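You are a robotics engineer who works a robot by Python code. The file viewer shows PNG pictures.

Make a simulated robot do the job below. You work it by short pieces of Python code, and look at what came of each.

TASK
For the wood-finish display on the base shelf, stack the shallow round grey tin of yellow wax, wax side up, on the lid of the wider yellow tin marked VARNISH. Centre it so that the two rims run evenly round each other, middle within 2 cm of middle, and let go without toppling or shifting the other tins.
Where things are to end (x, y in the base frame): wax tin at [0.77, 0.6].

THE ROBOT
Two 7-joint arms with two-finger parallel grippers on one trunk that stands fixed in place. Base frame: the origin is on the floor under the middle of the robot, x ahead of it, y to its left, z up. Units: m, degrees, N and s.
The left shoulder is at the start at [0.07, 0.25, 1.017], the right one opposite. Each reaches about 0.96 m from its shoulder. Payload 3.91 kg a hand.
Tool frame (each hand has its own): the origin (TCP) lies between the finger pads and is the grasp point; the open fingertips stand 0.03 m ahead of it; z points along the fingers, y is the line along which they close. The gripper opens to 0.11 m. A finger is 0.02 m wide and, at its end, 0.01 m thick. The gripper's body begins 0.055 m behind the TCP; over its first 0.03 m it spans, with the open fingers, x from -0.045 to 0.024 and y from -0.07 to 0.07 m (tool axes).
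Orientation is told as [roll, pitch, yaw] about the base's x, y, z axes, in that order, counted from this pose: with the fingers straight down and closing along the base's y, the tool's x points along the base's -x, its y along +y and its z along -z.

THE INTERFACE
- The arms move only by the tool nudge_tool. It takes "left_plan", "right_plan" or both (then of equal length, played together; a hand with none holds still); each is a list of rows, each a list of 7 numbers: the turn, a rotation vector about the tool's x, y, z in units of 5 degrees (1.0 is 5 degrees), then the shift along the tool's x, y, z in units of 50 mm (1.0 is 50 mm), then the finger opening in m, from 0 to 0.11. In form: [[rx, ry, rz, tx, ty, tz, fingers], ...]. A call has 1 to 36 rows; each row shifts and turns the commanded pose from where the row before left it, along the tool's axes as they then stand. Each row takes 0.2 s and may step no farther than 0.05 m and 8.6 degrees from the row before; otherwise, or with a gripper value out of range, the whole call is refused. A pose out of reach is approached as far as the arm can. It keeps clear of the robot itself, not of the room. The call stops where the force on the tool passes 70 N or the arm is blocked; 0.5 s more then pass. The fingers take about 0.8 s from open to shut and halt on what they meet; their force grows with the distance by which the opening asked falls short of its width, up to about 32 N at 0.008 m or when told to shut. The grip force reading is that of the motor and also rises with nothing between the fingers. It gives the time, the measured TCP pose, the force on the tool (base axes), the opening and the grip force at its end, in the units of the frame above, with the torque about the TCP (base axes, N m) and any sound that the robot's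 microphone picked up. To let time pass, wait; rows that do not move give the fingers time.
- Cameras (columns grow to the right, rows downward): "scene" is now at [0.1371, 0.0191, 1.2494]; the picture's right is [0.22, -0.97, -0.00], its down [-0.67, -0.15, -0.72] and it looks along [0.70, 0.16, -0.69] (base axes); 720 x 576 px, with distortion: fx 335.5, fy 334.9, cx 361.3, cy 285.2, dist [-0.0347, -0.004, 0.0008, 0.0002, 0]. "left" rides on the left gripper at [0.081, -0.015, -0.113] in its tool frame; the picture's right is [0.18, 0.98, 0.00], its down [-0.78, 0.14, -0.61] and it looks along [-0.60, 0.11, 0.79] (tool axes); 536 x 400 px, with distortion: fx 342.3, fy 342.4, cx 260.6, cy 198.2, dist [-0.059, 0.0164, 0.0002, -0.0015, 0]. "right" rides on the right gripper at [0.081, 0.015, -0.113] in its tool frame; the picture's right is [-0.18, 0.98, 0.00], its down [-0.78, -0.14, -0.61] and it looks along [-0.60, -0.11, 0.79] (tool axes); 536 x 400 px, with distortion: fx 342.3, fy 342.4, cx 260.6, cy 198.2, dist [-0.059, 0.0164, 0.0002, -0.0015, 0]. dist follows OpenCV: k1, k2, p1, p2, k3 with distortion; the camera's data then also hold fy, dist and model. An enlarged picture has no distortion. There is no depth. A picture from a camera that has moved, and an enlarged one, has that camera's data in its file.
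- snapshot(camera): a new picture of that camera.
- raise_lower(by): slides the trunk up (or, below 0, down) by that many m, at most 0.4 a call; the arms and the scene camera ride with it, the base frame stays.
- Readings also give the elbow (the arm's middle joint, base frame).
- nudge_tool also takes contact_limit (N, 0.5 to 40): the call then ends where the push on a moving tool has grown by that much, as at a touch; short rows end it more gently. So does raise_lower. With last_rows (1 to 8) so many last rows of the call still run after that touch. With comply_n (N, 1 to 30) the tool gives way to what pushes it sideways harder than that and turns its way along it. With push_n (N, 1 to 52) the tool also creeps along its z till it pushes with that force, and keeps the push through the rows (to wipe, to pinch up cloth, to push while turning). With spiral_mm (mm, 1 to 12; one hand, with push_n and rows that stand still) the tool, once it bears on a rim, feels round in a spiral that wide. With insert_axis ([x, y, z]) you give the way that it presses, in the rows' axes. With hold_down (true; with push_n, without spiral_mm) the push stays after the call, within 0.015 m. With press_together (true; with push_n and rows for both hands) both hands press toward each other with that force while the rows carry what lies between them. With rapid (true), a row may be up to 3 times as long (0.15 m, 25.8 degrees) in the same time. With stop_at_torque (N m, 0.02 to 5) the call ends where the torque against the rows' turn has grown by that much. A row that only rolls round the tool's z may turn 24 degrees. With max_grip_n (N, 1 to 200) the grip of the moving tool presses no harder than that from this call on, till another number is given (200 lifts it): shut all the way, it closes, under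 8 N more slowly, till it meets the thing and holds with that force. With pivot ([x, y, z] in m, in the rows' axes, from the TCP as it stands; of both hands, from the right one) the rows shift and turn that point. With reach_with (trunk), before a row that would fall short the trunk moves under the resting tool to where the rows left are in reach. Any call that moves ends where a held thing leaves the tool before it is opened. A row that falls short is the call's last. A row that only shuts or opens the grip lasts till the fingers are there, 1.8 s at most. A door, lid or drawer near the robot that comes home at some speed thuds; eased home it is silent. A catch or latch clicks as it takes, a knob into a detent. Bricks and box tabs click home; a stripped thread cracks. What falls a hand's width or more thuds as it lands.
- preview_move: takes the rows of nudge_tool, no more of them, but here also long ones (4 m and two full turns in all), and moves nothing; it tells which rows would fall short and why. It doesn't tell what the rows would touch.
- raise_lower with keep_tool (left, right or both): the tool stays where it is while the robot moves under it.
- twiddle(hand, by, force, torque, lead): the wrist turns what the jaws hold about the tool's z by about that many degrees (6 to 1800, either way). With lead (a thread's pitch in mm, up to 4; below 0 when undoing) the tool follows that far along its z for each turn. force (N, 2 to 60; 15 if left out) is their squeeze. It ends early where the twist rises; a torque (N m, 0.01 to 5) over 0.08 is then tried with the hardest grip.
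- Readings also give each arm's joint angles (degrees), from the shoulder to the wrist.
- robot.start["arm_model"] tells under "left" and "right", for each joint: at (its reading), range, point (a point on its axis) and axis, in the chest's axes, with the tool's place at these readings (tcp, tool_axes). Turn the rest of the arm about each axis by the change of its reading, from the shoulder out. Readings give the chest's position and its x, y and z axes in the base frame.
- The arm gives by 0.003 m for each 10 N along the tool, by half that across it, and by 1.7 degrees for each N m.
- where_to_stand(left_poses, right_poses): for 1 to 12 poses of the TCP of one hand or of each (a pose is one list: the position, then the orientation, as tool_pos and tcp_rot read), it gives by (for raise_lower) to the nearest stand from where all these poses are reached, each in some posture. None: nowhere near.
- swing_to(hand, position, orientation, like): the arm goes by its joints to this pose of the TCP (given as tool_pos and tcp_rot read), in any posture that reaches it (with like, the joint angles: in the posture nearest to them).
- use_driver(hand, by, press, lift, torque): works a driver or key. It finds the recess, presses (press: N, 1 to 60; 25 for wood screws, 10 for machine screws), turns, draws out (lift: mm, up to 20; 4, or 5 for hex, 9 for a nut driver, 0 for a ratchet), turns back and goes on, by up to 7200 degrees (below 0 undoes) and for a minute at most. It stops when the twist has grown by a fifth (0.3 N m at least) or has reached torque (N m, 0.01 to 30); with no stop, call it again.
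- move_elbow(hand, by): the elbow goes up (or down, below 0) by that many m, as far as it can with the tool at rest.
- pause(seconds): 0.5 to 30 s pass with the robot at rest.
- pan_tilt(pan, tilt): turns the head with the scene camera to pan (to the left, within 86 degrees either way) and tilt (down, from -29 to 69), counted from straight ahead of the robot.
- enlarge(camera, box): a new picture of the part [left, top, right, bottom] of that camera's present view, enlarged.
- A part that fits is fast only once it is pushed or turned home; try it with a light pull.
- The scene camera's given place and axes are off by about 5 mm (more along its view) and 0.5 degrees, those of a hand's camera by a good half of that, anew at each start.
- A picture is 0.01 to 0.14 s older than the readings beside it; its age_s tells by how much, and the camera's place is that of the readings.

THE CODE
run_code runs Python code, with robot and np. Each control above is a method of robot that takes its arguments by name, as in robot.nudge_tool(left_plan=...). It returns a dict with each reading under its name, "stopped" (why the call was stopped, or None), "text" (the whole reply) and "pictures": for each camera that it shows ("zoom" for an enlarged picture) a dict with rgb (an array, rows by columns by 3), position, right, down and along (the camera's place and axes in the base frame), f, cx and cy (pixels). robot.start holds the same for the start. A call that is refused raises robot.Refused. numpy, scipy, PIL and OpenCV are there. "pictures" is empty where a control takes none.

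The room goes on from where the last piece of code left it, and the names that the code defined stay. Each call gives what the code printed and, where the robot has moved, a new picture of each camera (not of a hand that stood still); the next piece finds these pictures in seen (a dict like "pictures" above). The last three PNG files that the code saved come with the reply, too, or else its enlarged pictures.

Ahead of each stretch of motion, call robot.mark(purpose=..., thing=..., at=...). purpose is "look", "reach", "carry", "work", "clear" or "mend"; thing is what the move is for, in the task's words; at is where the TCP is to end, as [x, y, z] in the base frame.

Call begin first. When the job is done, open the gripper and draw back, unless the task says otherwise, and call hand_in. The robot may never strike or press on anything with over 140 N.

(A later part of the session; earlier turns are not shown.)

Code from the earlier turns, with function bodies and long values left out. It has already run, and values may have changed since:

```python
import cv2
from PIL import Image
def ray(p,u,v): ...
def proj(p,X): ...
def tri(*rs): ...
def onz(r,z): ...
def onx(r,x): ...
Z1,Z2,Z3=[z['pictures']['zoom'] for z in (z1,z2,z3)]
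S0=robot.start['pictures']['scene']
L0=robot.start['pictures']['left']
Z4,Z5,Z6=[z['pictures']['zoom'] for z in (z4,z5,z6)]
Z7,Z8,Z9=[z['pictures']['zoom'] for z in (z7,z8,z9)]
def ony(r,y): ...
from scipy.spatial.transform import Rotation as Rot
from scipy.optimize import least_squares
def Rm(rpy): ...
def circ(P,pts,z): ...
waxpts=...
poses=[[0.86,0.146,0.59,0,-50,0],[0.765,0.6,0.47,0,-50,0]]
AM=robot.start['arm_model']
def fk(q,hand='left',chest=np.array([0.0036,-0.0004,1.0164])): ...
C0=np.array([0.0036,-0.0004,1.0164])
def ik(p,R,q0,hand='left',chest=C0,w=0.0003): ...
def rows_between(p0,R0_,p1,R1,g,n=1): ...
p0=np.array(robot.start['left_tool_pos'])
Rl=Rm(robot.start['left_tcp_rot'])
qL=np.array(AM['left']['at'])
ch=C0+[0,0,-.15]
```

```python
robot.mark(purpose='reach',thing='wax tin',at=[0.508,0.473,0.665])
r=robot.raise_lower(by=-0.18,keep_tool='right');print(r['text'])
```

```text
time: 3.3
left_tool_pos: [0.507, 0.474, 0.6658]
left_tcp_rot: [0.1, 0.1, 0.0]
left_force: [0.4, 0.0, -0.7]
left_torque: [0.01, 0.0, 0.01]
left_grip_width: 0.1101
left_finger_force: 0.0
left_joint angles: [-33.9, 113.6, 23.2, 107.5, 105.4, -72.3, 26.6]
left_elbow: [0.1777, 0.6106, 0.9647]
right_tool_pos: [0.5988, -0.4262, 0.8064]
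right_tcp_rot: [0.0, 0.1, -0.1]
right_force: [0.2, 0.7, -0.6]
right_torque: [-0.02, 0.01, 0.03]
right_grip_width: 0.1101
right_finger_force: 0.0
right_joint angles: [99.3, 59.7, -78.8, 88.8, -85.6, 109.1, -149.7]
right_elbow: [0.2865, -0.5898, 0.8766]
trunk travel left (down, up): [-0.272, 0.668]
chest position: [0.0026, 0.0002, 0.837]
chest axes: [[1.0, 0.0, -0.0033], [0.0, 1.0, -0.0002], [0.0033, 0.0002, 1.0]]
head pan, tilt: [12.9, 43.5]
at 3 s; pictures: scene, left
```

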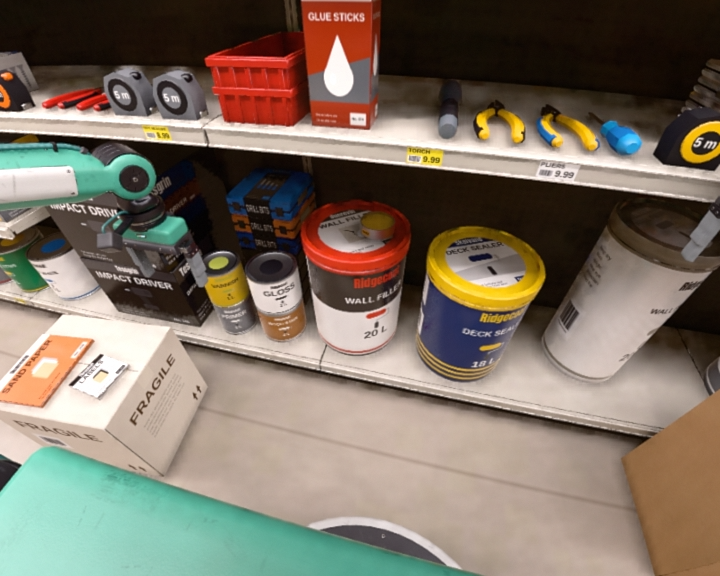

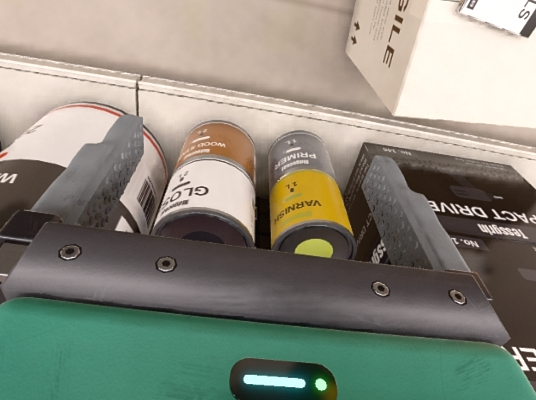

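```python
S1=seen['scene'];L1=seen['left']
ZD=robot.enlarge(camera='scene',box=[340,195,420,259])['pictures']['zoom']
ZE=robot.enlarge(camera='scene',box=[140,110,340,290])['pictures']['zoom']
ZF=robot.enlarge(camera='left',box=[255,180,375,270])['pictures']['zoom']
print(S1['position'],L1['position'])
```

```text
[0.1365 0.0191 1.0693] [0.4261 0.4574 0.779 ]
at 3 s; pictures: 020_zoom.png, 021_zoom.png, 022_zoom.png
```

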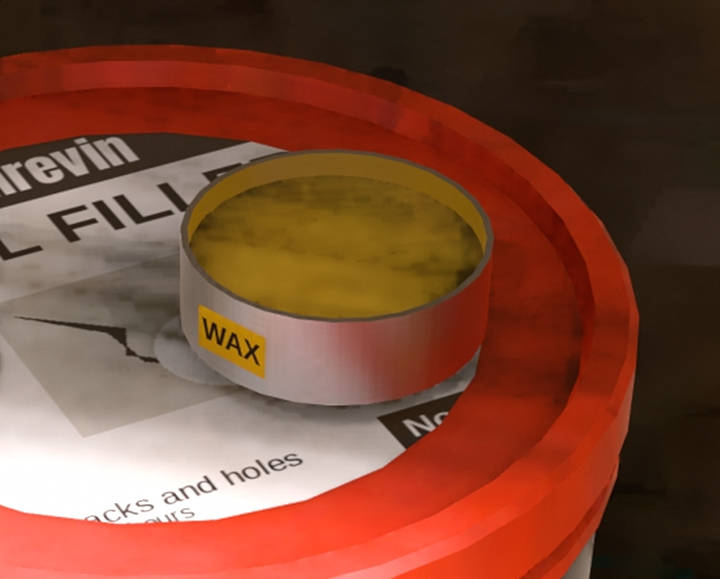

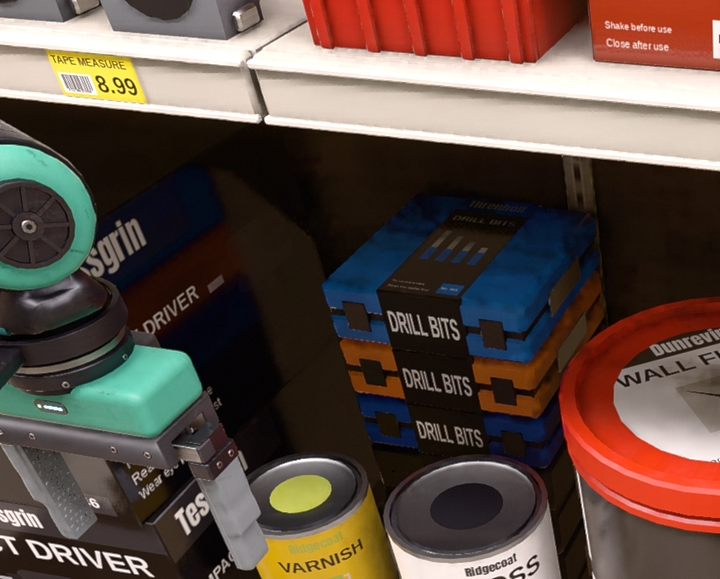

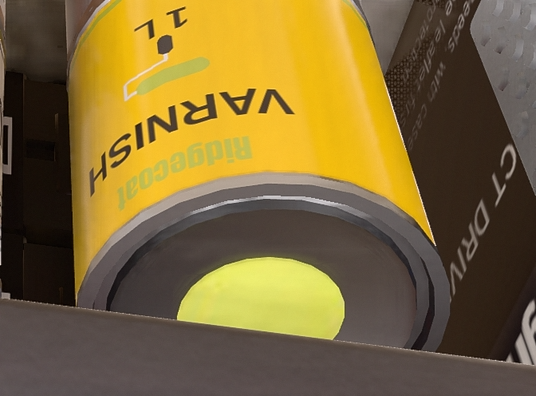

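```python
print('lip bottom',tri(ray(Z7,289,273),ray(ZE,263,123)))
print('crack tip',tri(ray(Z8,38,355),ray(ZD,15,317)))
print('holes s',tri(ray(Z8,320,524),ray(ZD,296,458)),tri(ray(Z8,320,524),ray(ZD,296,458),ray(Z9,37,222)))
print('label corner',tri(ray(Z8,290,440),ray(ZD,265,378)),tri(ray(Z8,290,404),ray(ZD,265,337)))
print('varn',tri(ray(Z2,208,177),ray(ZE,301,493)),tri(ray(Z3,210,293),ray(ZF,261,316)),tri(ray(Z2,208,177),ray(ZE,301,493),ray(Z3,210,293),ray(ZF,261,316)))
print('drill bits',tri(ray(Z7,450,401),ray(ZE,424,325)))
print('impact top corner',tri(ray(S0,67,236),ray(S1,30,170)))
wax2=[(181,235),(195,196),(240,163),(320,149),(400,158),(465,190),(494,237),(478,280),(420,311),(340,321),(260,309),(205,278)]
for z in (.585,.59,.595): print('wax',z,circ(ZD,wax2,z))
print('bottom',circ(ZD,[(183,330),(205,365),(270,395),(340,404),(420,393),(470,362)],0.561))
print('rim',circ(ZD,[(0,60),(125,44),(290,58),(440,100),(560,175),(625,260)],0.575),circ(Z8,[(0,53),(140,33),(300,50),(440,97),(560,175),(636,270)],0.575))
# what the tool's fingers look like
for uv in [(272,170),(322,173),(327,253)]:
    o,d=ray(Z4,*uv);Rl=Rm(robot.start['left_tcp_rot']);o=Rl.T@(o-p0);d=Rl.T@d
    print(ony((o,d),-0.055),ony((o,d),-0.065))
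```

```text
lip bottom (array([0.6625, 0.4231, 0.84  ]), [np.float64(0.0001434521228866065), np.float64(0.00014345212288640124)])
crack tip (array([0.8572, 0.2391, 0.5563]), [np.float64(0.0004039938373470239), np.float64(0.00040399383734689674)])
holes s (array([0.805 , 0.1429, 0.5583]), [np.float64(0.0004091947146397409), np.float64(0.00040919471463964064)]) (array([0.7995, 0.1421, 0.5616]), [np.float64(0.0016460243843482627), np.float64(0.0009453672784828836), np.float64(0.002367670406284964)])
label corner (array([0.8244, 0.1559, 0.5701]), [np.float64(0.00028541228666942184), np.float64(0.00028541228666941956)]) (array([0.8247, 0.1562, 0.5838]), [np.float64(0.00026840697389153616), np.float64(0.00026840697389144655)])
varn (array([0.7848, 0.6035, 0.4333]), [np.float64(0.0003864169346656905), np.float64(0.0003864169346657689)]) (array([0.7787, 0.6018, 0.4287]), [np.float64(0.00046363966247064037), np.float64(0.00046363966247076613)]) (array([0.7779, 0.6001, 0.4354]), [np.float64(0.0038251589996078725), np.float64(0.0035277234405117074), np.float64(0.003292903132298209), np.float64(0.004110797204298541)])
drill bits (array([0.8877, 0.4953, 0.5687]), [np.float64(0.0006419955063824491), np.float64(0.000641995506382498)])
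impact top corner (array([0.6571, 0.9252, 0.7556]), [np.float64(0.0066431076865269565), np.float64(0.006643107686527059)])
wax 0.585 (array([0.8799, 0.1461]), np.float64(0.04585210496294646), np.float64(0.000528687394755022))
wax 0.59 (array([0.8722, 0.1448]), np.float64(0.04537871961334166), np.float64(0.0005232291313361314))
wax 0.595 (array([0.8645, 0.1435]), np.float64(0.044905334263731514), np.float64(0.0005177708679172416))
bottom (array([0.8738, 0.1449]), np.float64(0.04604986840935227), np.float64(0.0004028243436766977))
rim (array([0.8511, 0.1972]), np.float64(0.14220006071501526), np.float64(0.0006676174189888985)) (array([0.8471, 0.2037]), np.float64(0.14821206881825058), np.float64(0.0007583507153837306))
[ 0.0222 -0.055   0.0009] [ 0.0077 -0.065   0.0288]
[ 0.0085 -0.055   0.0295] [-0.0094 -0.065   0.0643]
[-0.0121 -0.055   0.0312] [-0.035  -0.065   0.0664]
at 3 s; pictures: none, as the robot has not moved
```

```python
ch=np.array(r['chest position'])
tgt=[0.61,0.17,0.66];q1,e=ik(np.array(tgt),Rm([0,-45,0]),np.array([45,40,-52,118,25,-85,55.]),'left',ch)
print(q1,e,fk(q1,'left',ch)[2][3])
robot.mark(purpose='reach',thing='wax tin',at=tgt)
r=robot.swing_to(hand='left',position=tgt,orientation=[0,-45,0],like=[float(x) for x in q1]);print(r['text'])
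```

```text
[ 50.8017  36.4643 -50.3638 120.7072  27.2994 -94.2379  56.9655] 7.650577593001492e-05 [0.3343 0.4755 0.6392]
time: 7.8
left_tool_pos: [0.6096, 0.1695, 0.6607]
left_tcp_rot: [-0.1, -44.9, 0.1]
left_force: [0.0, 0.4, -0.2]
left_torque: [-0.01, -0.05, 0.02]
left_grip_width: 0.1101
left_finger_force: 0.1
left_joint angles: [50.7, 36.4, -49.7, 121.4, 27.3, -95.0, 56.9]
left_elbow: [0.3337, 0.4745, 0.6348]
right_tool_pos: [0.5995, -0.4273, 0.8053]
right_tcp_rot: [0.0, 0.1, -0.1]
right_force: [0.1, 0.6, 0.4]
right_torque: [0.06, -0.01, 0.0]
right_grip_width: 0.1101
right_finger_force: 0.0
right_joint angles: [99.2, 59.8, -78.8, 89.0, -85.6, 109.1, -149.5]
right_elbow: [0.2865, -0.5898, 0.8766]
trunk travel left (down, up): [-0.272, 0.668]
chest position: [0.0025, -0.0003, 0.8354]
chest axes: [[1.0, 0.0, -0.0037], [0.0001, 1.0, 0.0008], [0.0037, -0.0008, 1.0]]
head pan, tilt: [12.9, 43.5]
at 8 s; pictures: scene, left
```

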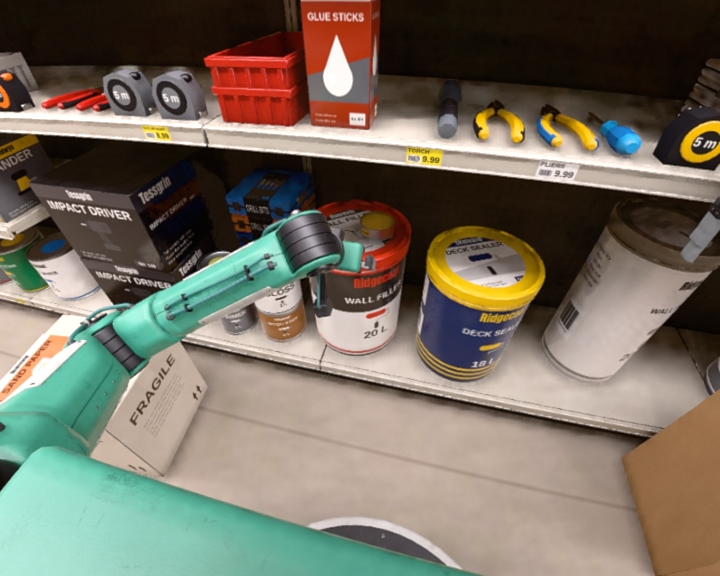

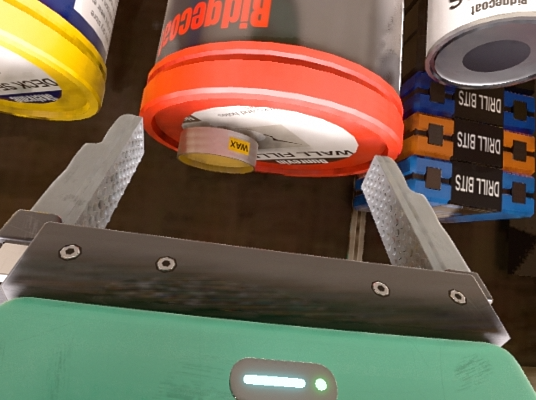

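```python
S2=seen['scene'];L2=seen['left']
ZG=robot.enlarge(camera='left',box=[165,95,285,185])['pictures']['zoom']
ZH=robot.enlarge(camera='scene',box=[20,130,260,330])['pictures']['zoom']
def ring(c,r,n=60):
    a=np.linspace(0,2*np.pi,n);return np.c_[c[0]+r*np.cos(a),c[1]+r*np.sin(a),np.full(n,c[2])]
def over(P,sets,name,s=2):
    im=cv2.resize(np.ascontiguousarray(P['rgb']),None,fx=s,fy=s,interpolation=cv2.INTER_CUBIC)
    for X,col in zip(sets,[(0,255,0),(0,200,255),(255,0,255),(255,255,255)]):
        for u,v in proj(P,X): cv2.circle(im,(int((u+.5)*s),int((v+.5)*s)),1,col,-1)
    Image.fromarray(im).save(name)
over(ZG,[ring([.872,.145,.589],.0454),ring([.872,.145,.560],.0454)],'g.png')
Image.fromarray(ZH['rgb']).save('h.png')
```

```text
at 8 s; pictures: g.png, h.png
```

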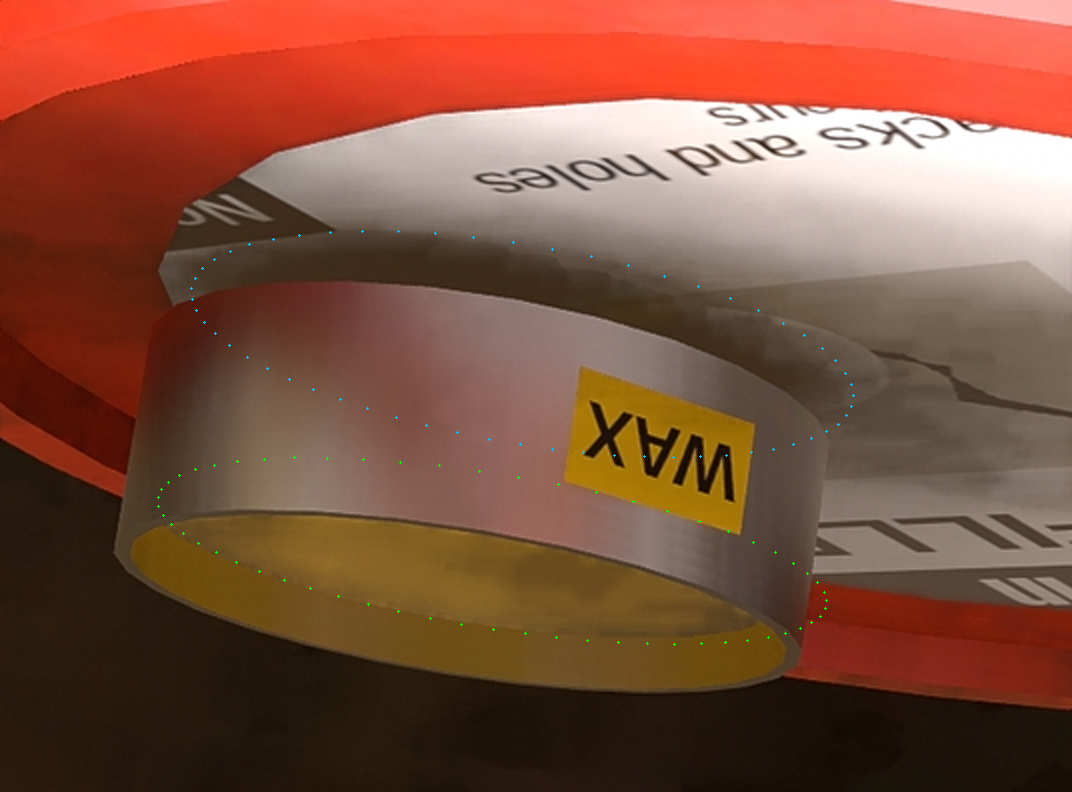

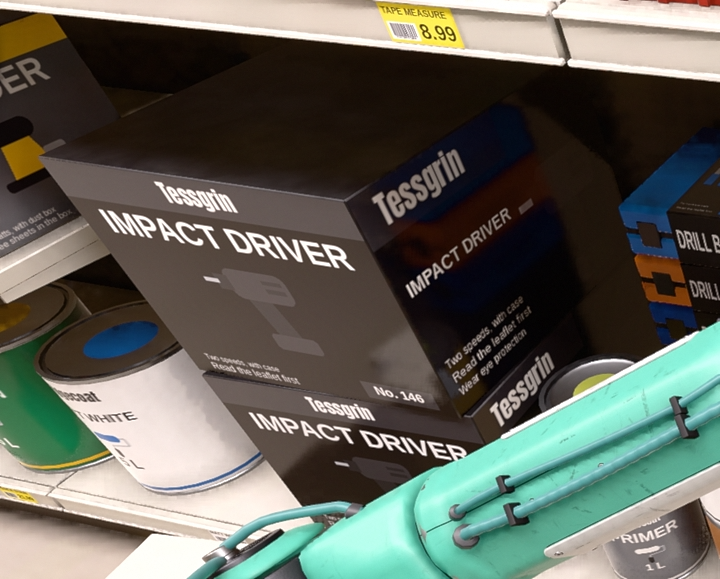

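```python
h=lambda u,v:((u+.5)/2-.5,(v+.5)/2-.5)
obs={
'holes':[('s',Z8,(320,524)),('s',ZD,(296,458)),('l',Z9,(37,222)),('l',ZG,h(497,183))],
'lbr':[('s',Z8,(290,440)),('s',ZD,(265,378)),('l',ZG,h(581,366))],
'ltr':[('s',Z8,(290,404)),('s',ZD,(265,337)),('l',ZG,h(565,481))],
'ltl':[('s',Z8,(223,368)),('s',ZD,(199,304)),('l',ZG,h(741,535))],
'no':[('s',Z8,(402,474)),('s',ZD,(377,418)),('l',ZG,h(336,232))],
'rect':[('s',Z8,(108,498)),('s',ZD,(86,437)),('l',ZG,h(1027,261))],
'varn':[('s',Z2,(208,177)),('s',ZE,(301,493)),('l',Z3,(210,293)),('l',ZF,(261,316))],
'gloss':[('s',Z2,(489,201)),('s',ZE,(467,505)),('l',Z4,(473,301)),('l',L2,(497,53))],
'joint':[('s',Z6,(123,480)),('l',Z4,(361,38)),('l',L1,(139,80))],
'frag':[('s',S0,(192,363)),('s',S1,(168,328)),('l',L0,(364,75)),('l',L1,(394,118))],
}
def corr(P,e):
    B=np.array([P['right'],P['down'],P['along']]).T
    B2=B@Rot.from_rotvec(e[3:6]).as_matrix()
    Q=dict(P);Q['position']=np.array(P['position'])+B@e[:3];Q['right'],Q['down'],Q['along']=B2.T
    return Q
wax3=[h(*p) for p in [(114,550),(160,520),(270,508),(420,519),(570,548),(700,589),(780,630),(801,660),(760,686),(640,693),(480,678),(300,643),(170,596)]]
circs={'wax':[('s',Z8,waxpts),('s',ZD,wax2),('l',ZG,wax3)]}
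def bundle(obs,circs,c0):
    names=list(obs);cn=list(circs)
    x0=np.r_[np.zeros(12),np.concatenate([tri(*[ray(P,*uv) for _,P,uv in obs[n]])[0] for n in names]),np.concatenate(c0)]
    def f(x):
        E={'s':x[:6],'l':x[6:12]};res=[x[:3]/np.array([.004,.004,.007]),x[3:6]/np.radians(.4),x[6:9]/.0025,x[9:12]/np.radians(.25)]
        for i,n in enumerate(names):
            X=x[12+3*i:15+3*i]
            for c,P,uv in obs[n]:
                res.append((proj(corr(P,E[c]),X)[0]-uv)/np.hypot(1,P['f']*0.0012))
        for i,n in enumerate(cn):
            C=x[12+3*len(names)+4*i:][:4]
            for c,P,pts in circs[n]:
                U=proj(corr(P,E[c]),ring(C[:3],C[3],361));d=[]
                for p in pts:
                    k=np.argmin(np.linalg.norm(U[:-1]-p,axis=1));t=U[k+1]-U[k];t/=np.linalg.norm(t);w=np.array(p)-U[k]
                    d.append(t[0]*w[1]-t[1]*w[0])
                res.append(np.array(d)/2)
        return np.concatenate(res)
    s=least_squares(f,x0,x_scale=0.005,loss='soft_l1')
    sd=np.sqrt(np.diag(np.linalg.inv(s.jac.T@s.jac)))
    print('cost',s.cost,'scene',s.x[:3],np.degrees(s.x[3:6]),'left',s.x[6:9],np.degrees(s.x[9:12]))
    for i,n in enumerate(names): print(n,s.x[12+3*i:15+3*i],sd[12+3*i:15+3*i])
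    for i,n in enumerate(cn): print(n,s.x[12+3*len(names)+4*i:][:4],sd[12+3*len(names)+4*i:][:4])
    return s
sb=bundle(obs,circs,[[.87,.145,.59,.045]])
EL=sb.x[6:12];ES=sb.x[:6]
wb=[h(*p) for p in [(160,320),(230,288),(330,280),(480,292),(620,325),(750,375),(820,420)]]
for z in (.560,.563,.566,.569): print(z,circ(corr(ZG,EL),wb,z),circ(corr(ZD,ES),[(183,330),(205,365),(270,395),(340,404),(420,393),(470,362)],z))
```

```text
cost 17.270607293299452 scene [-0.0001  0.0006 -0.0058] [-0.4629  0.1089 -0.4138] left [ 0.0006 -0.0041 -0.0022] [ 0.1539 -0.2139 -0.076 ]
holes [0.793  0.1393 0.5595] [0.0029 0.0026 0.0025]
lbr [0.8085 0.1513 0.5742] [0.0033 0.0026 0.0028]
ltr [0.8083 0.1515 0.5882] [0.0032 0.0026 0.0028]
ltl [0.8183 0.173  0.5887] [0.0032 0.0027 0.0028]
no [0.8162 0.1203 0.5604] [0.0033 0.0026 0.0028]
rect [0.7884 0.199  0.56  ] [0.0035 0.0027 0.0028]
varn [0.7725 0.5987 0.428 ] [0.0031 0.0034 0.0048]
gloss [0.7838 0.4325 0.4378] [0.0027 0.0033 0.0047]
joint [0.6702 0.27   0.1497] [0.0038 0.0031 0.0063]
frag [0.5883 0.6806 0.3236] [0.0042 0.0056 0.0095]
wax [0.8524 0.1403 0.5957 0.0445] [0.0026 0.0026 0.0027 0.0003]
0.56 (array([0.8786, 0.1392]), np.float64(0.04719085778544721), np.float64(0.0005036421274414954)) (array([0.8645, 0.1424]), np.float64(0.0460280900751157), np.float64(0.00043437572267396383))
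0.563 (array([0.8683, 0.1395]), np.float64(0.045997644784960025), np.float64(0.000490907619906008)) (array([0.8602, 0.1417]), np.float64(0.045758882823233954), np.float64(0.0004318351633242592))
0.566 (array([0.8579, 0.1399]), np.float64(0.044804431784437174), np.float64(0.0004781731123706709)) (array([0.8559, 0.141 ]), np.float64(0.04548967557136541), np.float64(0.000429294603974534))
0.569 (array([0.8476, 0.1403]), np.float64(0.04361121878392822), np.float64(0.0004654386048352527)) (array([0.8516, 0.1403]), np.float64(0.045220468319461526), np.float64(0.0004267540446249303))
at 8 s; pictures: none, as the robot has not moved
```

```python
from scipy.interpolate import CubicSpline,PchipInterpolator
def pose(r): return np.array(r['left_tool_pos']),Rm(r['left_tcp_rot'])
def path_rows(ps,Rs,g):
    rows=[]
    for i in range(len(ps)-1):
        rv=Rot.from_matrix(Rs[i].T@Rs[i+1]).as_rotvec()
        rows.append([float(x) for x in [*(np.degrees(rv)/5),*(Rs[i].T@(ps[i+1]-ps[i])/0.05),g]])
    return rows
def ease(n):
    t=np.linspace(0,1,n+1);return 3*t**2-2*t**3
def line(p0,Ra,p1,Rb,n):
    s=ease(n);rv=Rot.from_matrix(Ra.T@Rb).as_rotvec()
    return [p0+(np.array(p1)-p0)*x for x in s],[Ra@Rot.from_rotvec(rv*x).as_matrix() for x in s]
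RG=Rm([0,-45,0])
tgt=[0.79,0.141,0.63]
robot.mark(purpose='reach',thing='wax tin',at=tgt)
r=robot.nudge_tool(left_plan=path_rows(*line(*pose(r),tgt,RG,8),0.11));print(r['text'])
```

```text
time: 9.9
left_tool_pos: [0.7895, 0.1416, 0.6289]
left_tcp_rot: [0.2, -45.0, -0.1]
left_force: [-0.8, 0.7, 0.3]
left_torque: [0.03, -0.02, 0.04]
left_grip_width: 0.1101
left_finger_force: 0.0
left_joint angles: [59.2, 22.4, -52.2, 84.6, 25.4, -76.9, 45.2]
left_elbow: [0.3974, 0.3881, 0.6545]
right_tool_pos: [0.5995, -0.4274, 0.8052]
right_tcp_rot: [0.0, 0.1, 0.0]
right_force: [0.0, 0.9, -0.1]
right_torque: [0.01, -0.01, 0.03]
right_grip_width: 0.1101
right_finger_force: 0.0
right_joint angles: [99.2, 59.9, -78.8, 89.1, -85.6, 109.0, -149.5]
right_elbow: [0.2853, -0.5852, 0.8758]
left joints allow a turn about the tool's z of: [270.0, -170.0]
trunk travel left (down, up): [-0.272, 0.668]
chest position: [0.0024, -0.0003, 0.836]
chest axes: [[1.0, 0.0, -0.0042], [0.0, 1.0, 0.001], [0.0042, -0.001, 1.0]]
head pan, tilt: [12.9, 43.5]
at 10 s; pictures: scene, left
```

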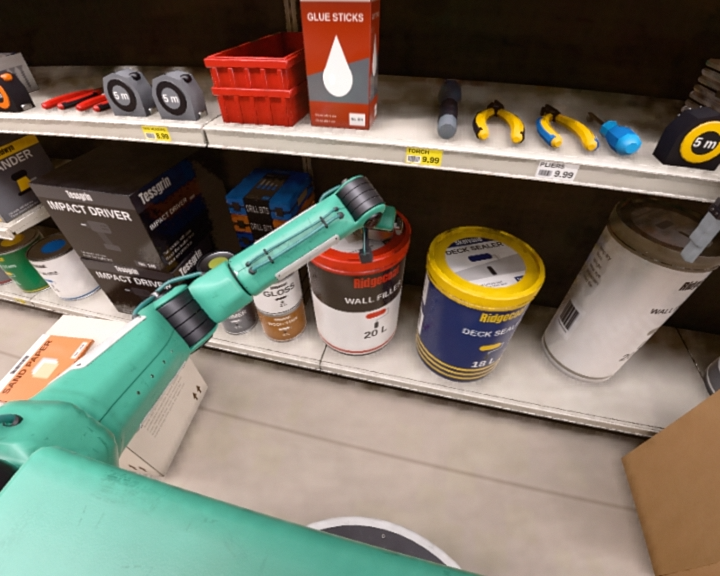

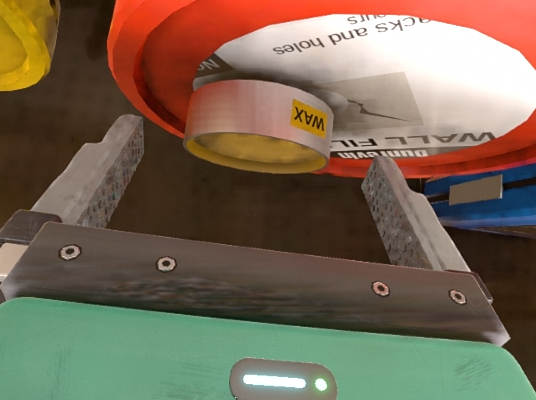

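```python
L3=seen['left'];r3=r
ZI=robot.enlarge(camera='left',box=[170,50,350,185])['pictures']['zoom']
over(corr(ZI,EL),[ring([.8524,.1403,.5957],.0445),ring([.8524,.1403,.5675],.0445)],'g.png')
ZJ=robot.enlarge(camera='left',box=[90,50,430,304])['pictures']['zoom']
p,R=pose(r)
def pads(w): return np.array([[x,s*w/2,z] for s in (-1,1) for x in (-.01,.01) for z in np.linspace(-.03,.03,13)])
over(corr(ZJ,EL),[pads(.11)@R.T+p],'h.png')
over(ZJ,[pads(.11)@R.T+p],'i.png')
```

```text
at 10 s; pictures: g.png, h.png, i.png
```

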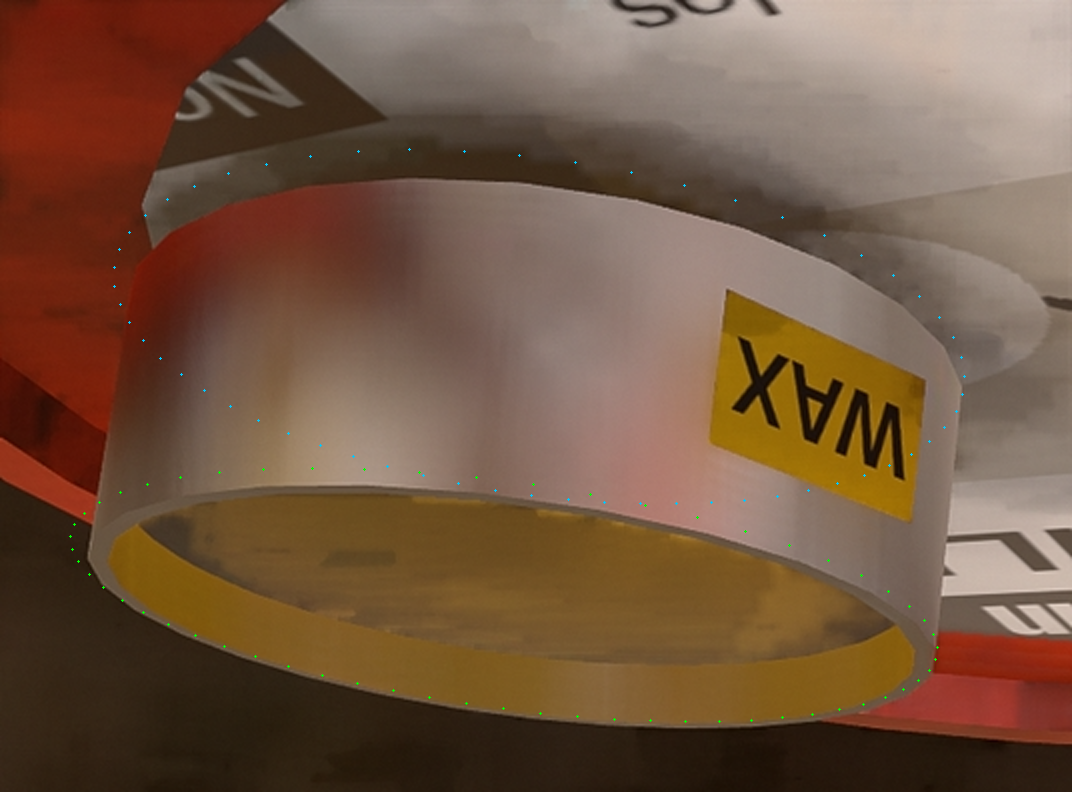

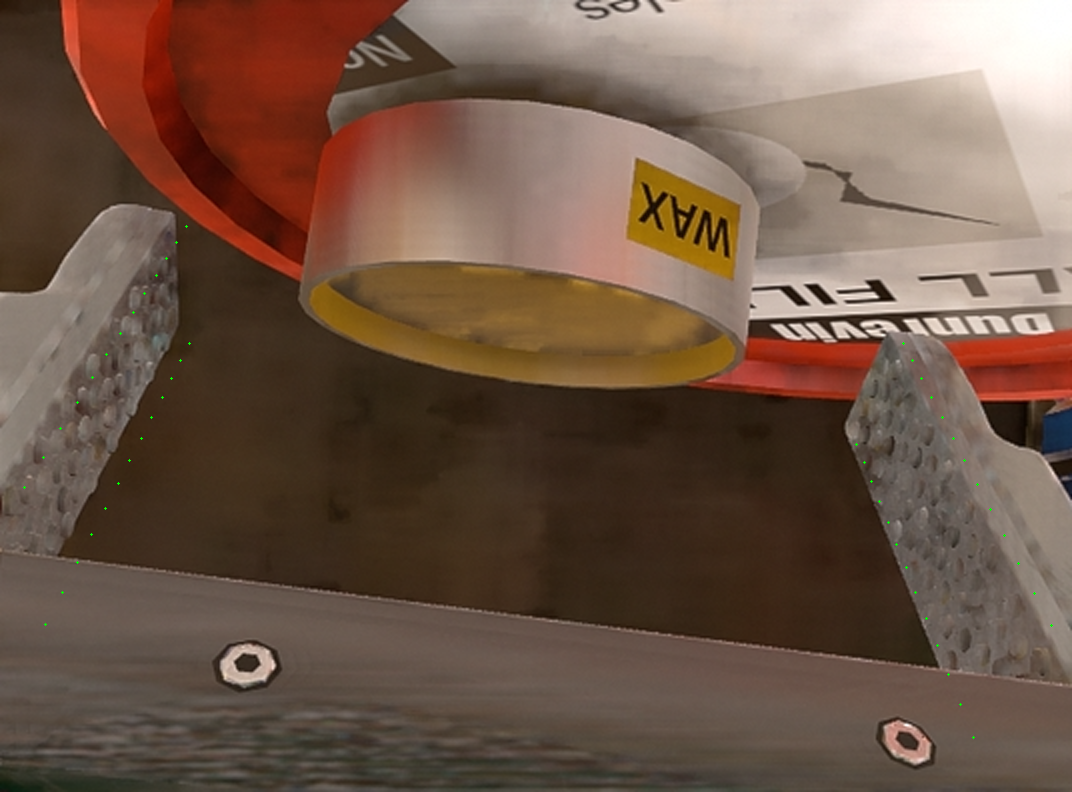

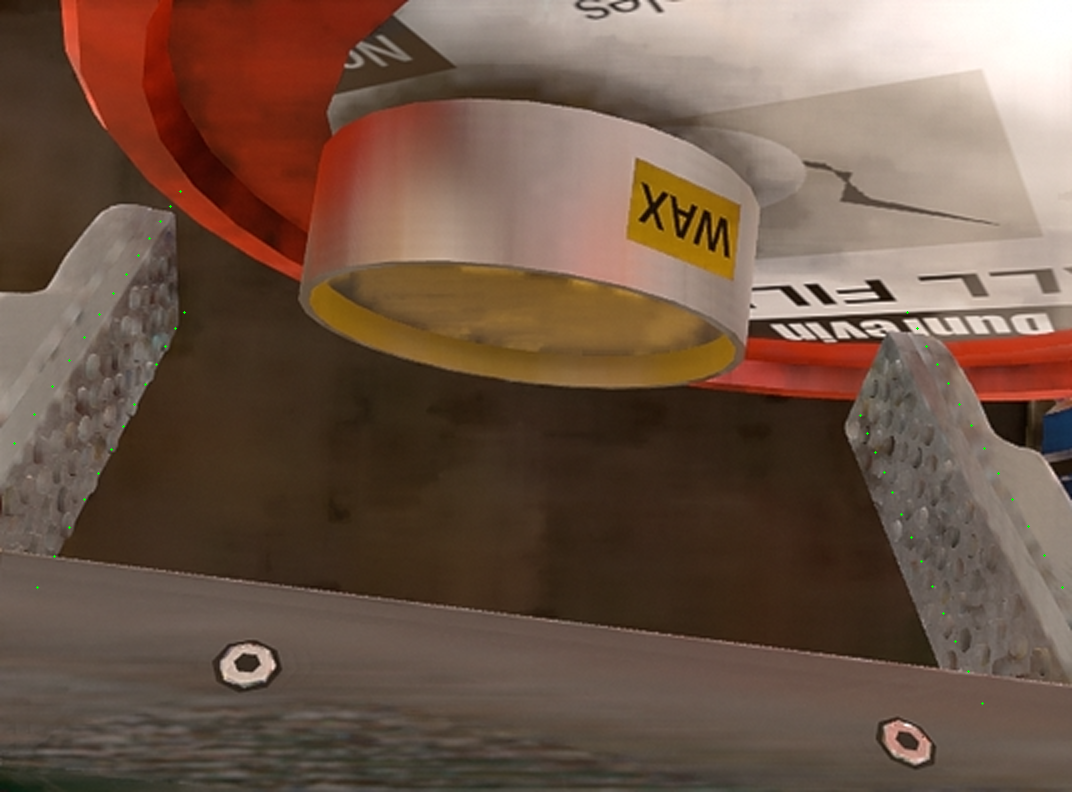

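```python
obs['lbr'].append(('l',ZI,h(727,289)));obs['ltr'].append(('l',ZI,h(709,441)));obs['ltl'].append(('l',ZI,h(911,522)));obs['no'].append(('l',ZI,h(387,119)))
obs['rect'].append(('l',ZJ,h(981,70)))
wax4=[h(*p) for p in [(88,555),(130,512),(220,490),(330,484),(500,496),(700,532),(850,582),(920,627),(936,665),(890,705),(700,728),(500,712),(300,672),(160,622)]]
circs['wax'].append(('l',ZI,wax4))
fixed=[(ZJ,R@np.array([0,-.055,.03])+p,h(176,269)),(ZJ,R@np.array([0,.055,.03])+p,h(868,383))]
def bundle(obs,circs,c0):
    names=list(obs);cn=list(circs)
    x0=np.r_[np.zeros(12),np.concatenate([tri(*[ray(P,*uv) for _,P,uv in obs[n]])[0] for n in names]),np.concatenate(c0)]
    def f(x):
        E={'s':x[:6],'l':x[6:12]};res=[x[:3]/np.array([.004,.004,.007]),x[3:6]/np.radians(.4),x[6:9]/.0025,x[9:12]/np.radians(.25)]
        for P,X,uv in fixed: res.append((proj(corr(P,E['l']),X)[0]-uv)/3)
        for i,n in enumerate(names):
            X=x[12+3*i:15+3*i]
            for c,P,uv in obs[n]:
                res.append((proj(corr(P,E[c]),X)[0]-uv)/np.hypot(1,P['f']*(0.0012 if c=='s' else 0.003)))
        for i,n in enumerate(cn):
            C=x[12+3*len(names)+4*i:][:4]
            for c,P,pts in circs[n]:
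                U=proj(corr(P,E[c]),ring(C[:3],C[3],361));d=[]
                for p in pts:
                    k=np.argmin(np.linalg.norm(U[:-1]-p,axis=1));t=U[k+1]-U[k];t/=np.linalg.norm(t);w=np.array(p)-U[k]
                    d.append(t[0]*w[1]-t[1]*w[0])
                res.append(np.array(d)/4)
        return np.concatenate(res)
    s=least_squares(f,x0,x_scale=0.005,loss='soft_l1')
    sd=np.sqrt(np.diag(np.linalg.inv(s.jac.T@s.jac)))
    print('cost',s.cost,'scene',s.x[:3],np.degrees(s.x[3:6]),'left',s.x[6:9],np.degrees(s.x[9:12]))
    for i,n in enumerate(names): print(n,s.x[12+3*i:15+3*i],sd[12+3*i:15+3*i])
    for i,n in enumerate(cn): print(n,s.x[12+3*len(names)+4*i:][:4],sd[12+3*len(names)+4*i:][:4])
    return s
circs['waxbot']=[('s',Z8,[(209,385),(235,424),(290,455),(360,467),(430,460),(480,432),(503,402)]),('s',ZD,[(183,330),(205,365),(270,395),(340,404),(420,393),(470,362)]),('l',ZG,wb),('l',ZI,[h(*p) for p in [(137,268),(175,231),(310,186),(415,178),(525,183),(640,201),(740,229),(835,266),(945,347)]])]
sb=bundle(obs,circs,[[.853,.141,.596,.045],[.853,.141,.568,.045]])
EL=sb.x[6:12];ES=sb.x[:6]
```

```text
cost 14.010638105832736 scene [ 0.0006 -0.0006 -0.006 ] [-0.2246 -0.0735 -0.5408] left [ 0.0013 -0.0027 -0.0022] [-0.1685  0.1153 -0.1477]
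holes [0.7988 0.1424 0.5603] [0.0024 0.001  0.0016]
lbr [0.8135 0.1547 0.5759] [0.0029 0.0009 0.0016]
ltr [0.8135 0.1548 0.5898] [0.0027 0.0009 0.0013]
ltl [0.8233 0.1763 0.5905] [0.0026 0.001  0.0013]
no [0.8213 0.1235 0.5621] [0.0031 0.0008 0.0017]
rect [0.7935 0.2025 0.5614] [0.0024 0.0012 0.0016]
varn [0.7761 0.6035 0.4303] [0.0039 0.0027 0.0046]
gloss [0.7882 0.4377 0.439 ] [0.0036 0.0024 0.0044]
joint [0.6762 0.2747 0.1481] [0.0034 0.0019 0.0063]
frag [0.5917 0.6863 0.3233] [0.0043 0.0055 0.0102]
wax [0.8573 0.1438 0.5978 0.0448] [0.0018 0.0008 0.0008 0.0003]
waxbot [0.858  0.1439 0.5695 0.0449] [0.0024 0.0008 0.0011 0.0008]
at 10 s; pictures: none, as the robot has not moved
```

```python
tgt=[0.8455,0.1438,0.6015]
robot.mark(purpose='reach',thing='wax tin',at=tgt)
r=robot.nudge_tool(left_plan=path_rows(*line(*pose(r),tgt,RG,5),0.11));print(r['left_tool_pos'],r['left_tcp_rot'],r['left_force'],r['stopped'])
if r['stopped'] is None and np.linalg.norm(r['left_force'])<3 and np.linalg.norm(np.array(r['left_tool_pos'])-tgt)<0.003:
    r=robot.nudge_tool(left_plan=[[0,0,0,0,0,0,0.0]],max_grip_n=20);print(r['text'])
```

```text
[0.8474, 0.1434, 0.6018] [0.2, -45.0, -0.1] [0.6, 0.3, -0.1] None
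time: 12.4
left_tool_pos: [0.8469, 0.1431, 0.6018]
left_tcp_rot: [0.0, -44.9, 0.0]
left_force: [-0.1, 0.4, -0.6]
left_mean force: [0.23, 0.15, -0.02]
left_torque: [-0.08, -0.03, 0.05]
left_grip_width: 0.0897
left_finger_force: 19.4
left_joint angles: [62.0, 18.0, -53.4, 69.6, 26.2, -67.8, 41.1]
left_elbow: [0.416, 0.3559, 0.6674]
right_tool_pos: [0.5996, -0.4274, 0.8051]
right_tcp_rot: [0.0, 0.1, 0.0]
right_force: [0.6, 0.5, -0.4]
right_mean force: [0.26, -0.07, -0.11]
right_torque: [-0.01, 0.0, 0.03]
right_grip_width: 0.1101
right_finger_force: 0.1
right_joint angles: [99.2, 59.8, -78.8, 89.1, -85.5, 109.1, -149.5]
right_elbow: [0.2835, -0.5855, 0.8767]
left joints allow a turn about the tool's z of: [250.0, -170.0]
trunk travel left (down, up): [-0.272, 0.668]
chest position: [0.0038, -0.0004, 0.8366]
chest axes: [[1.0, 0.0, -0.0044], [0.0, 1.0, 0.0011], [0.0044, -0.0011, 1.0]]
head pan, tilt: [12.9, 43.5]
at 12 s; pictures: scene, left
```

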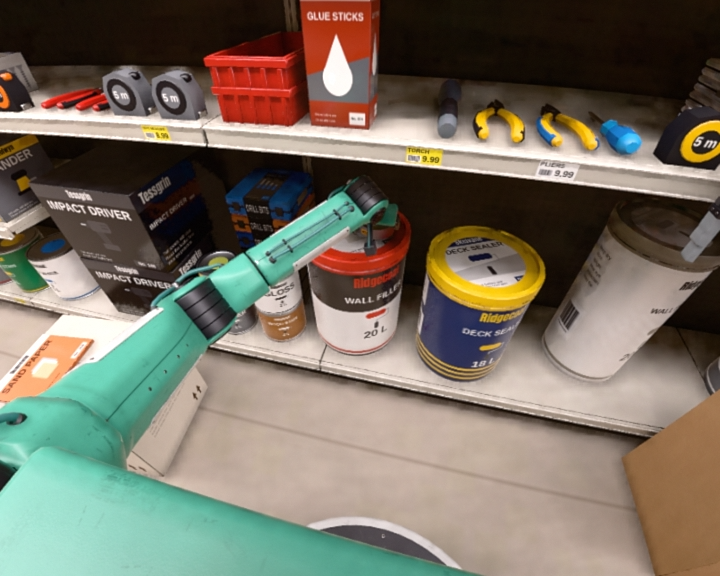

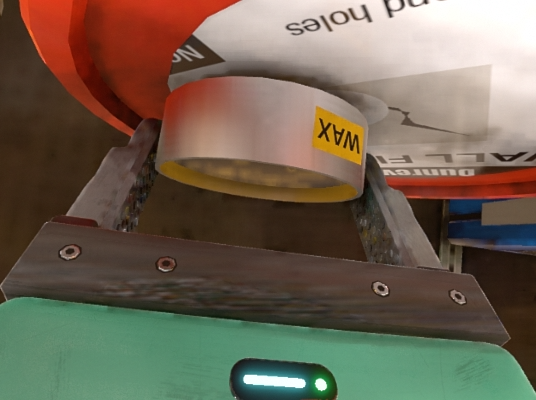

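```python
L4=seen['left'];r4=r
ZK=robot.enlarge(camera='left',box=[130,40,400,242])['pictures']['zoom']
for x in (.69,.70,.71): print(onx(ray(corr(ZH,ES),343,199),x),onx(ray(corr(ZH,ES),462,417),x))
print(tri(ray(corr(ZH,ES),398,394),ray(corr(L0,EL),420,174)),tri(ray(corr(ZH,ES),398,394),ray(corr(L1,EL),470,246)))
pg,Rg=pose(r)
over(corr(ZK,EL),[ring([.8575,.1435,.5978],.045),ring([.8575,.1435,.5695],.045)],'g.png')
tin_t=Rg.T@(np.array([.8575,pg[1],.5695])-pg);print('tin bottom centre in tool',tin_t)
RP=Rot.from_euler('z',10,degrees=True).as_matrix()@Rg
V=np.array([0.775,0.602,0.438])
pend=V+[0,0,0.04]-RP@tin_t;print(pend)
W=np.array([pg,pg+[-.006,.002,.019],[.805,.19,.63],[.755,.33,.63],[.742,.47,.615],[.752,.57,.565],pend])
d=np.r_[0,np.cumsum(np.linalg.norm(np.diff(W,axis=0),axis=1))];cs=PchipInterpolator(d/d[-1],W)
n=22;s=ease(n);ps=cs(s);Rs=[Rot.from_euler('z',10*x,degrees=True).as_matrix()@Rg for x in s]
print(ps,np.linalg.norm(np.diff(ps,axis=0),axis=1).max())
rows=path_rows(ps,Rs,0.0)
print(robot.preview_move(left_plan=rows)['text'])
```

```text
[0.69   0.7086 0.6902] [0.69   0.7058 0.445 ]
[0.7    0.721  0.6833] [0.7    0.7182 0.4337]
[0.71   0.7334 0.6764] [0.71   0.7305 0.4224]
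(array([0.7268, 0.8262, 0.4199]), [np.float64(0.0022046122703657223), np.float64(0.00220461227036534)]) (array([0.8197, 0.9504, 0.3184]), [np.float64(0.0012483625737524588), np.float64(0.0012483625737525895)])
tin bottom centre in tool [0.0153 0.     0.0304]
[0.7646 0.6002 0.5103]
[[0.8469 0.1431 0.6018]
 [0.8461 0.1432 0.6057]
 [0.8435 0.144  0.6161]
 [0.8374 0.1474 0.623 ]
 [0.8247 0.1611 0.6274]
 [0.8084 0.1841 0.6299]
 [0.7956 0.2082 0.63  ]
 [0.7826 0.2364 0.63  ]
 [0.7704 0.2682 0.63  ]
 [0.7604 0.3026 0.63  ]
 [0.7538 0.338  0.6299]
 [0.7489 0.3748 0.6281]
 [0.7449 0.4122 0.6242]
 [0.7425 0.4482 0.6189]
 [0.7422 0.4818 0.6123]
 [0.7442 0.5147 0.6007]
 [0.7475 0.5434 0.5856]
 [0.751  0.565  0.5697]
 [0.7545 0.5793 0.5538]
 [0.7583 0.5893 0.537 ]
 [0.7616 0.5956 0.5229]
 [0.7638 0.5991 0.5136]
 [0.7646 0.6002 0.5103]] 0.037768140856071296
every row is in reach
at 12 s; pictures: scene, g.png
```

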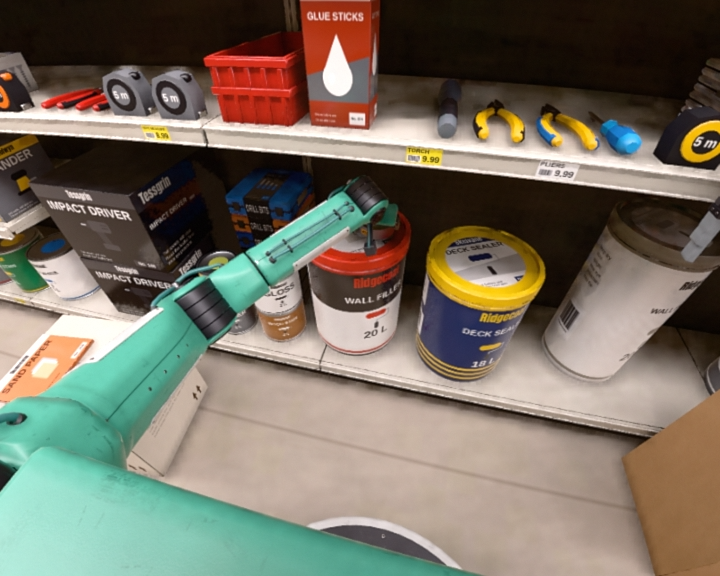

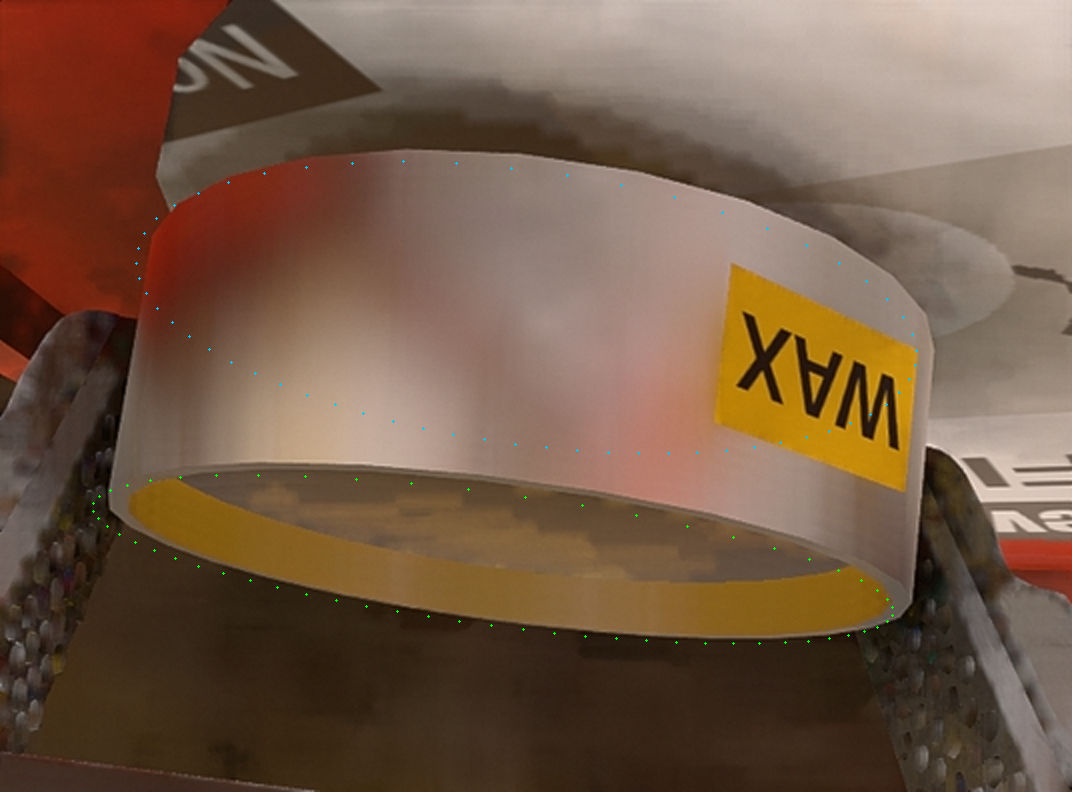

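```python
robot.mark(purpose='carry',thing='wax tin',at=[float(x) for x in pend])
r=robot.nudge_tool(left_plan=rows);print(r['text'])
```

```text
time: 17.7
left_tool_pos: [0.7648, 0.6006, 0.5102]
left_tcp_rot: [-0.2, -45.0, 9.8]
left_force: [-1.4, 0.8, -1.7]
left_torque: [-0.03, 0.01, -0.01]
left_grip_width: 0.0897
left_finger_force: 19.4
left_joint angles: [45.5, 52.7, -40.8, 63.6, 52.8, -43.8, 14.1]
left_elbow: [0.2623, 0.56, 0.6676]
right_tool_pos: [0.5983, -0.425, 0.8052]
right_tcp_rot: [0.0, 0.1, -0.1]
right_force: [-0.4, 0.1, 0.2]
right_torque: [0.0, -0.02, -0.01]
right_grip_width: 0.1101
right_finger_force: 0.0
right_joint angles: [99.2, 59.8, -78.8, 89.0, -85.5, 109.1, -149.5]
right_elbow: [0.2846, -0.588, 0.8742]
left joints allow a turn about the tool's z of: [200.0, -270.0]
trunk travel left (down, up): [-0.272, 0.668]
chest position: [0.0034, 0.0001, 0.8358]
chest axes: [[1.0, 0.0, -0.004], [0.0, 1.0, -0.0004], [0.004, 0.0004, 1.0]]
head pan, tilt: [12.9, 43.5]
at 18 s; pictures: scene, left
```

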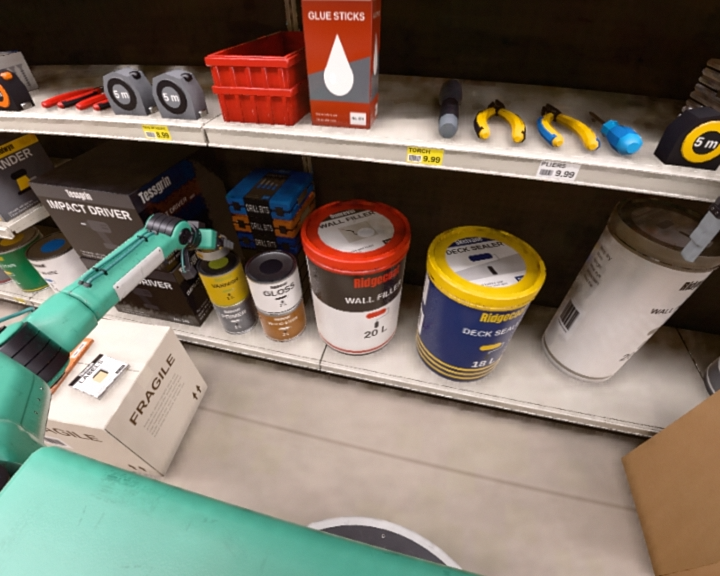

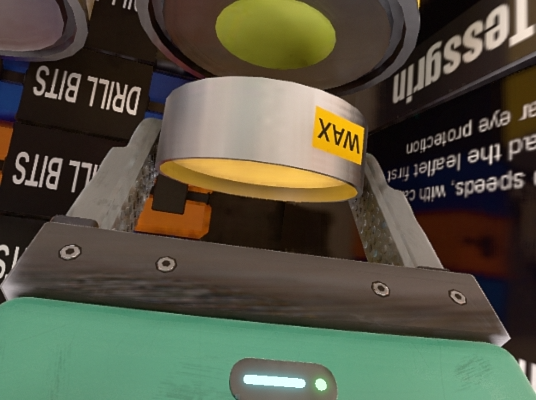

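```python
L5=seen['left'];r5=r
ZL=robot.enlarge(camera='left',box=[120,0,440,239])['pictures']['zoom']
ZM=robot.enlarge(camera='scene',box=[170,215,280,303])['pictures']['zoom']
over(corr(ZL,EL),[ring([.776,.6035,.438],.063),ring([.776,.6035,.4303],.029)],'g.png')
Image.fromarray(ZM['rgb']).save('h.png')
over(corr(Z3,EL),[ring([.776,.6035,.438],.063),ring([.776,.6035,.4303],.029)],'i.png')
```

```text
at 18 s; pictures: g.png, h.png, i.png
```

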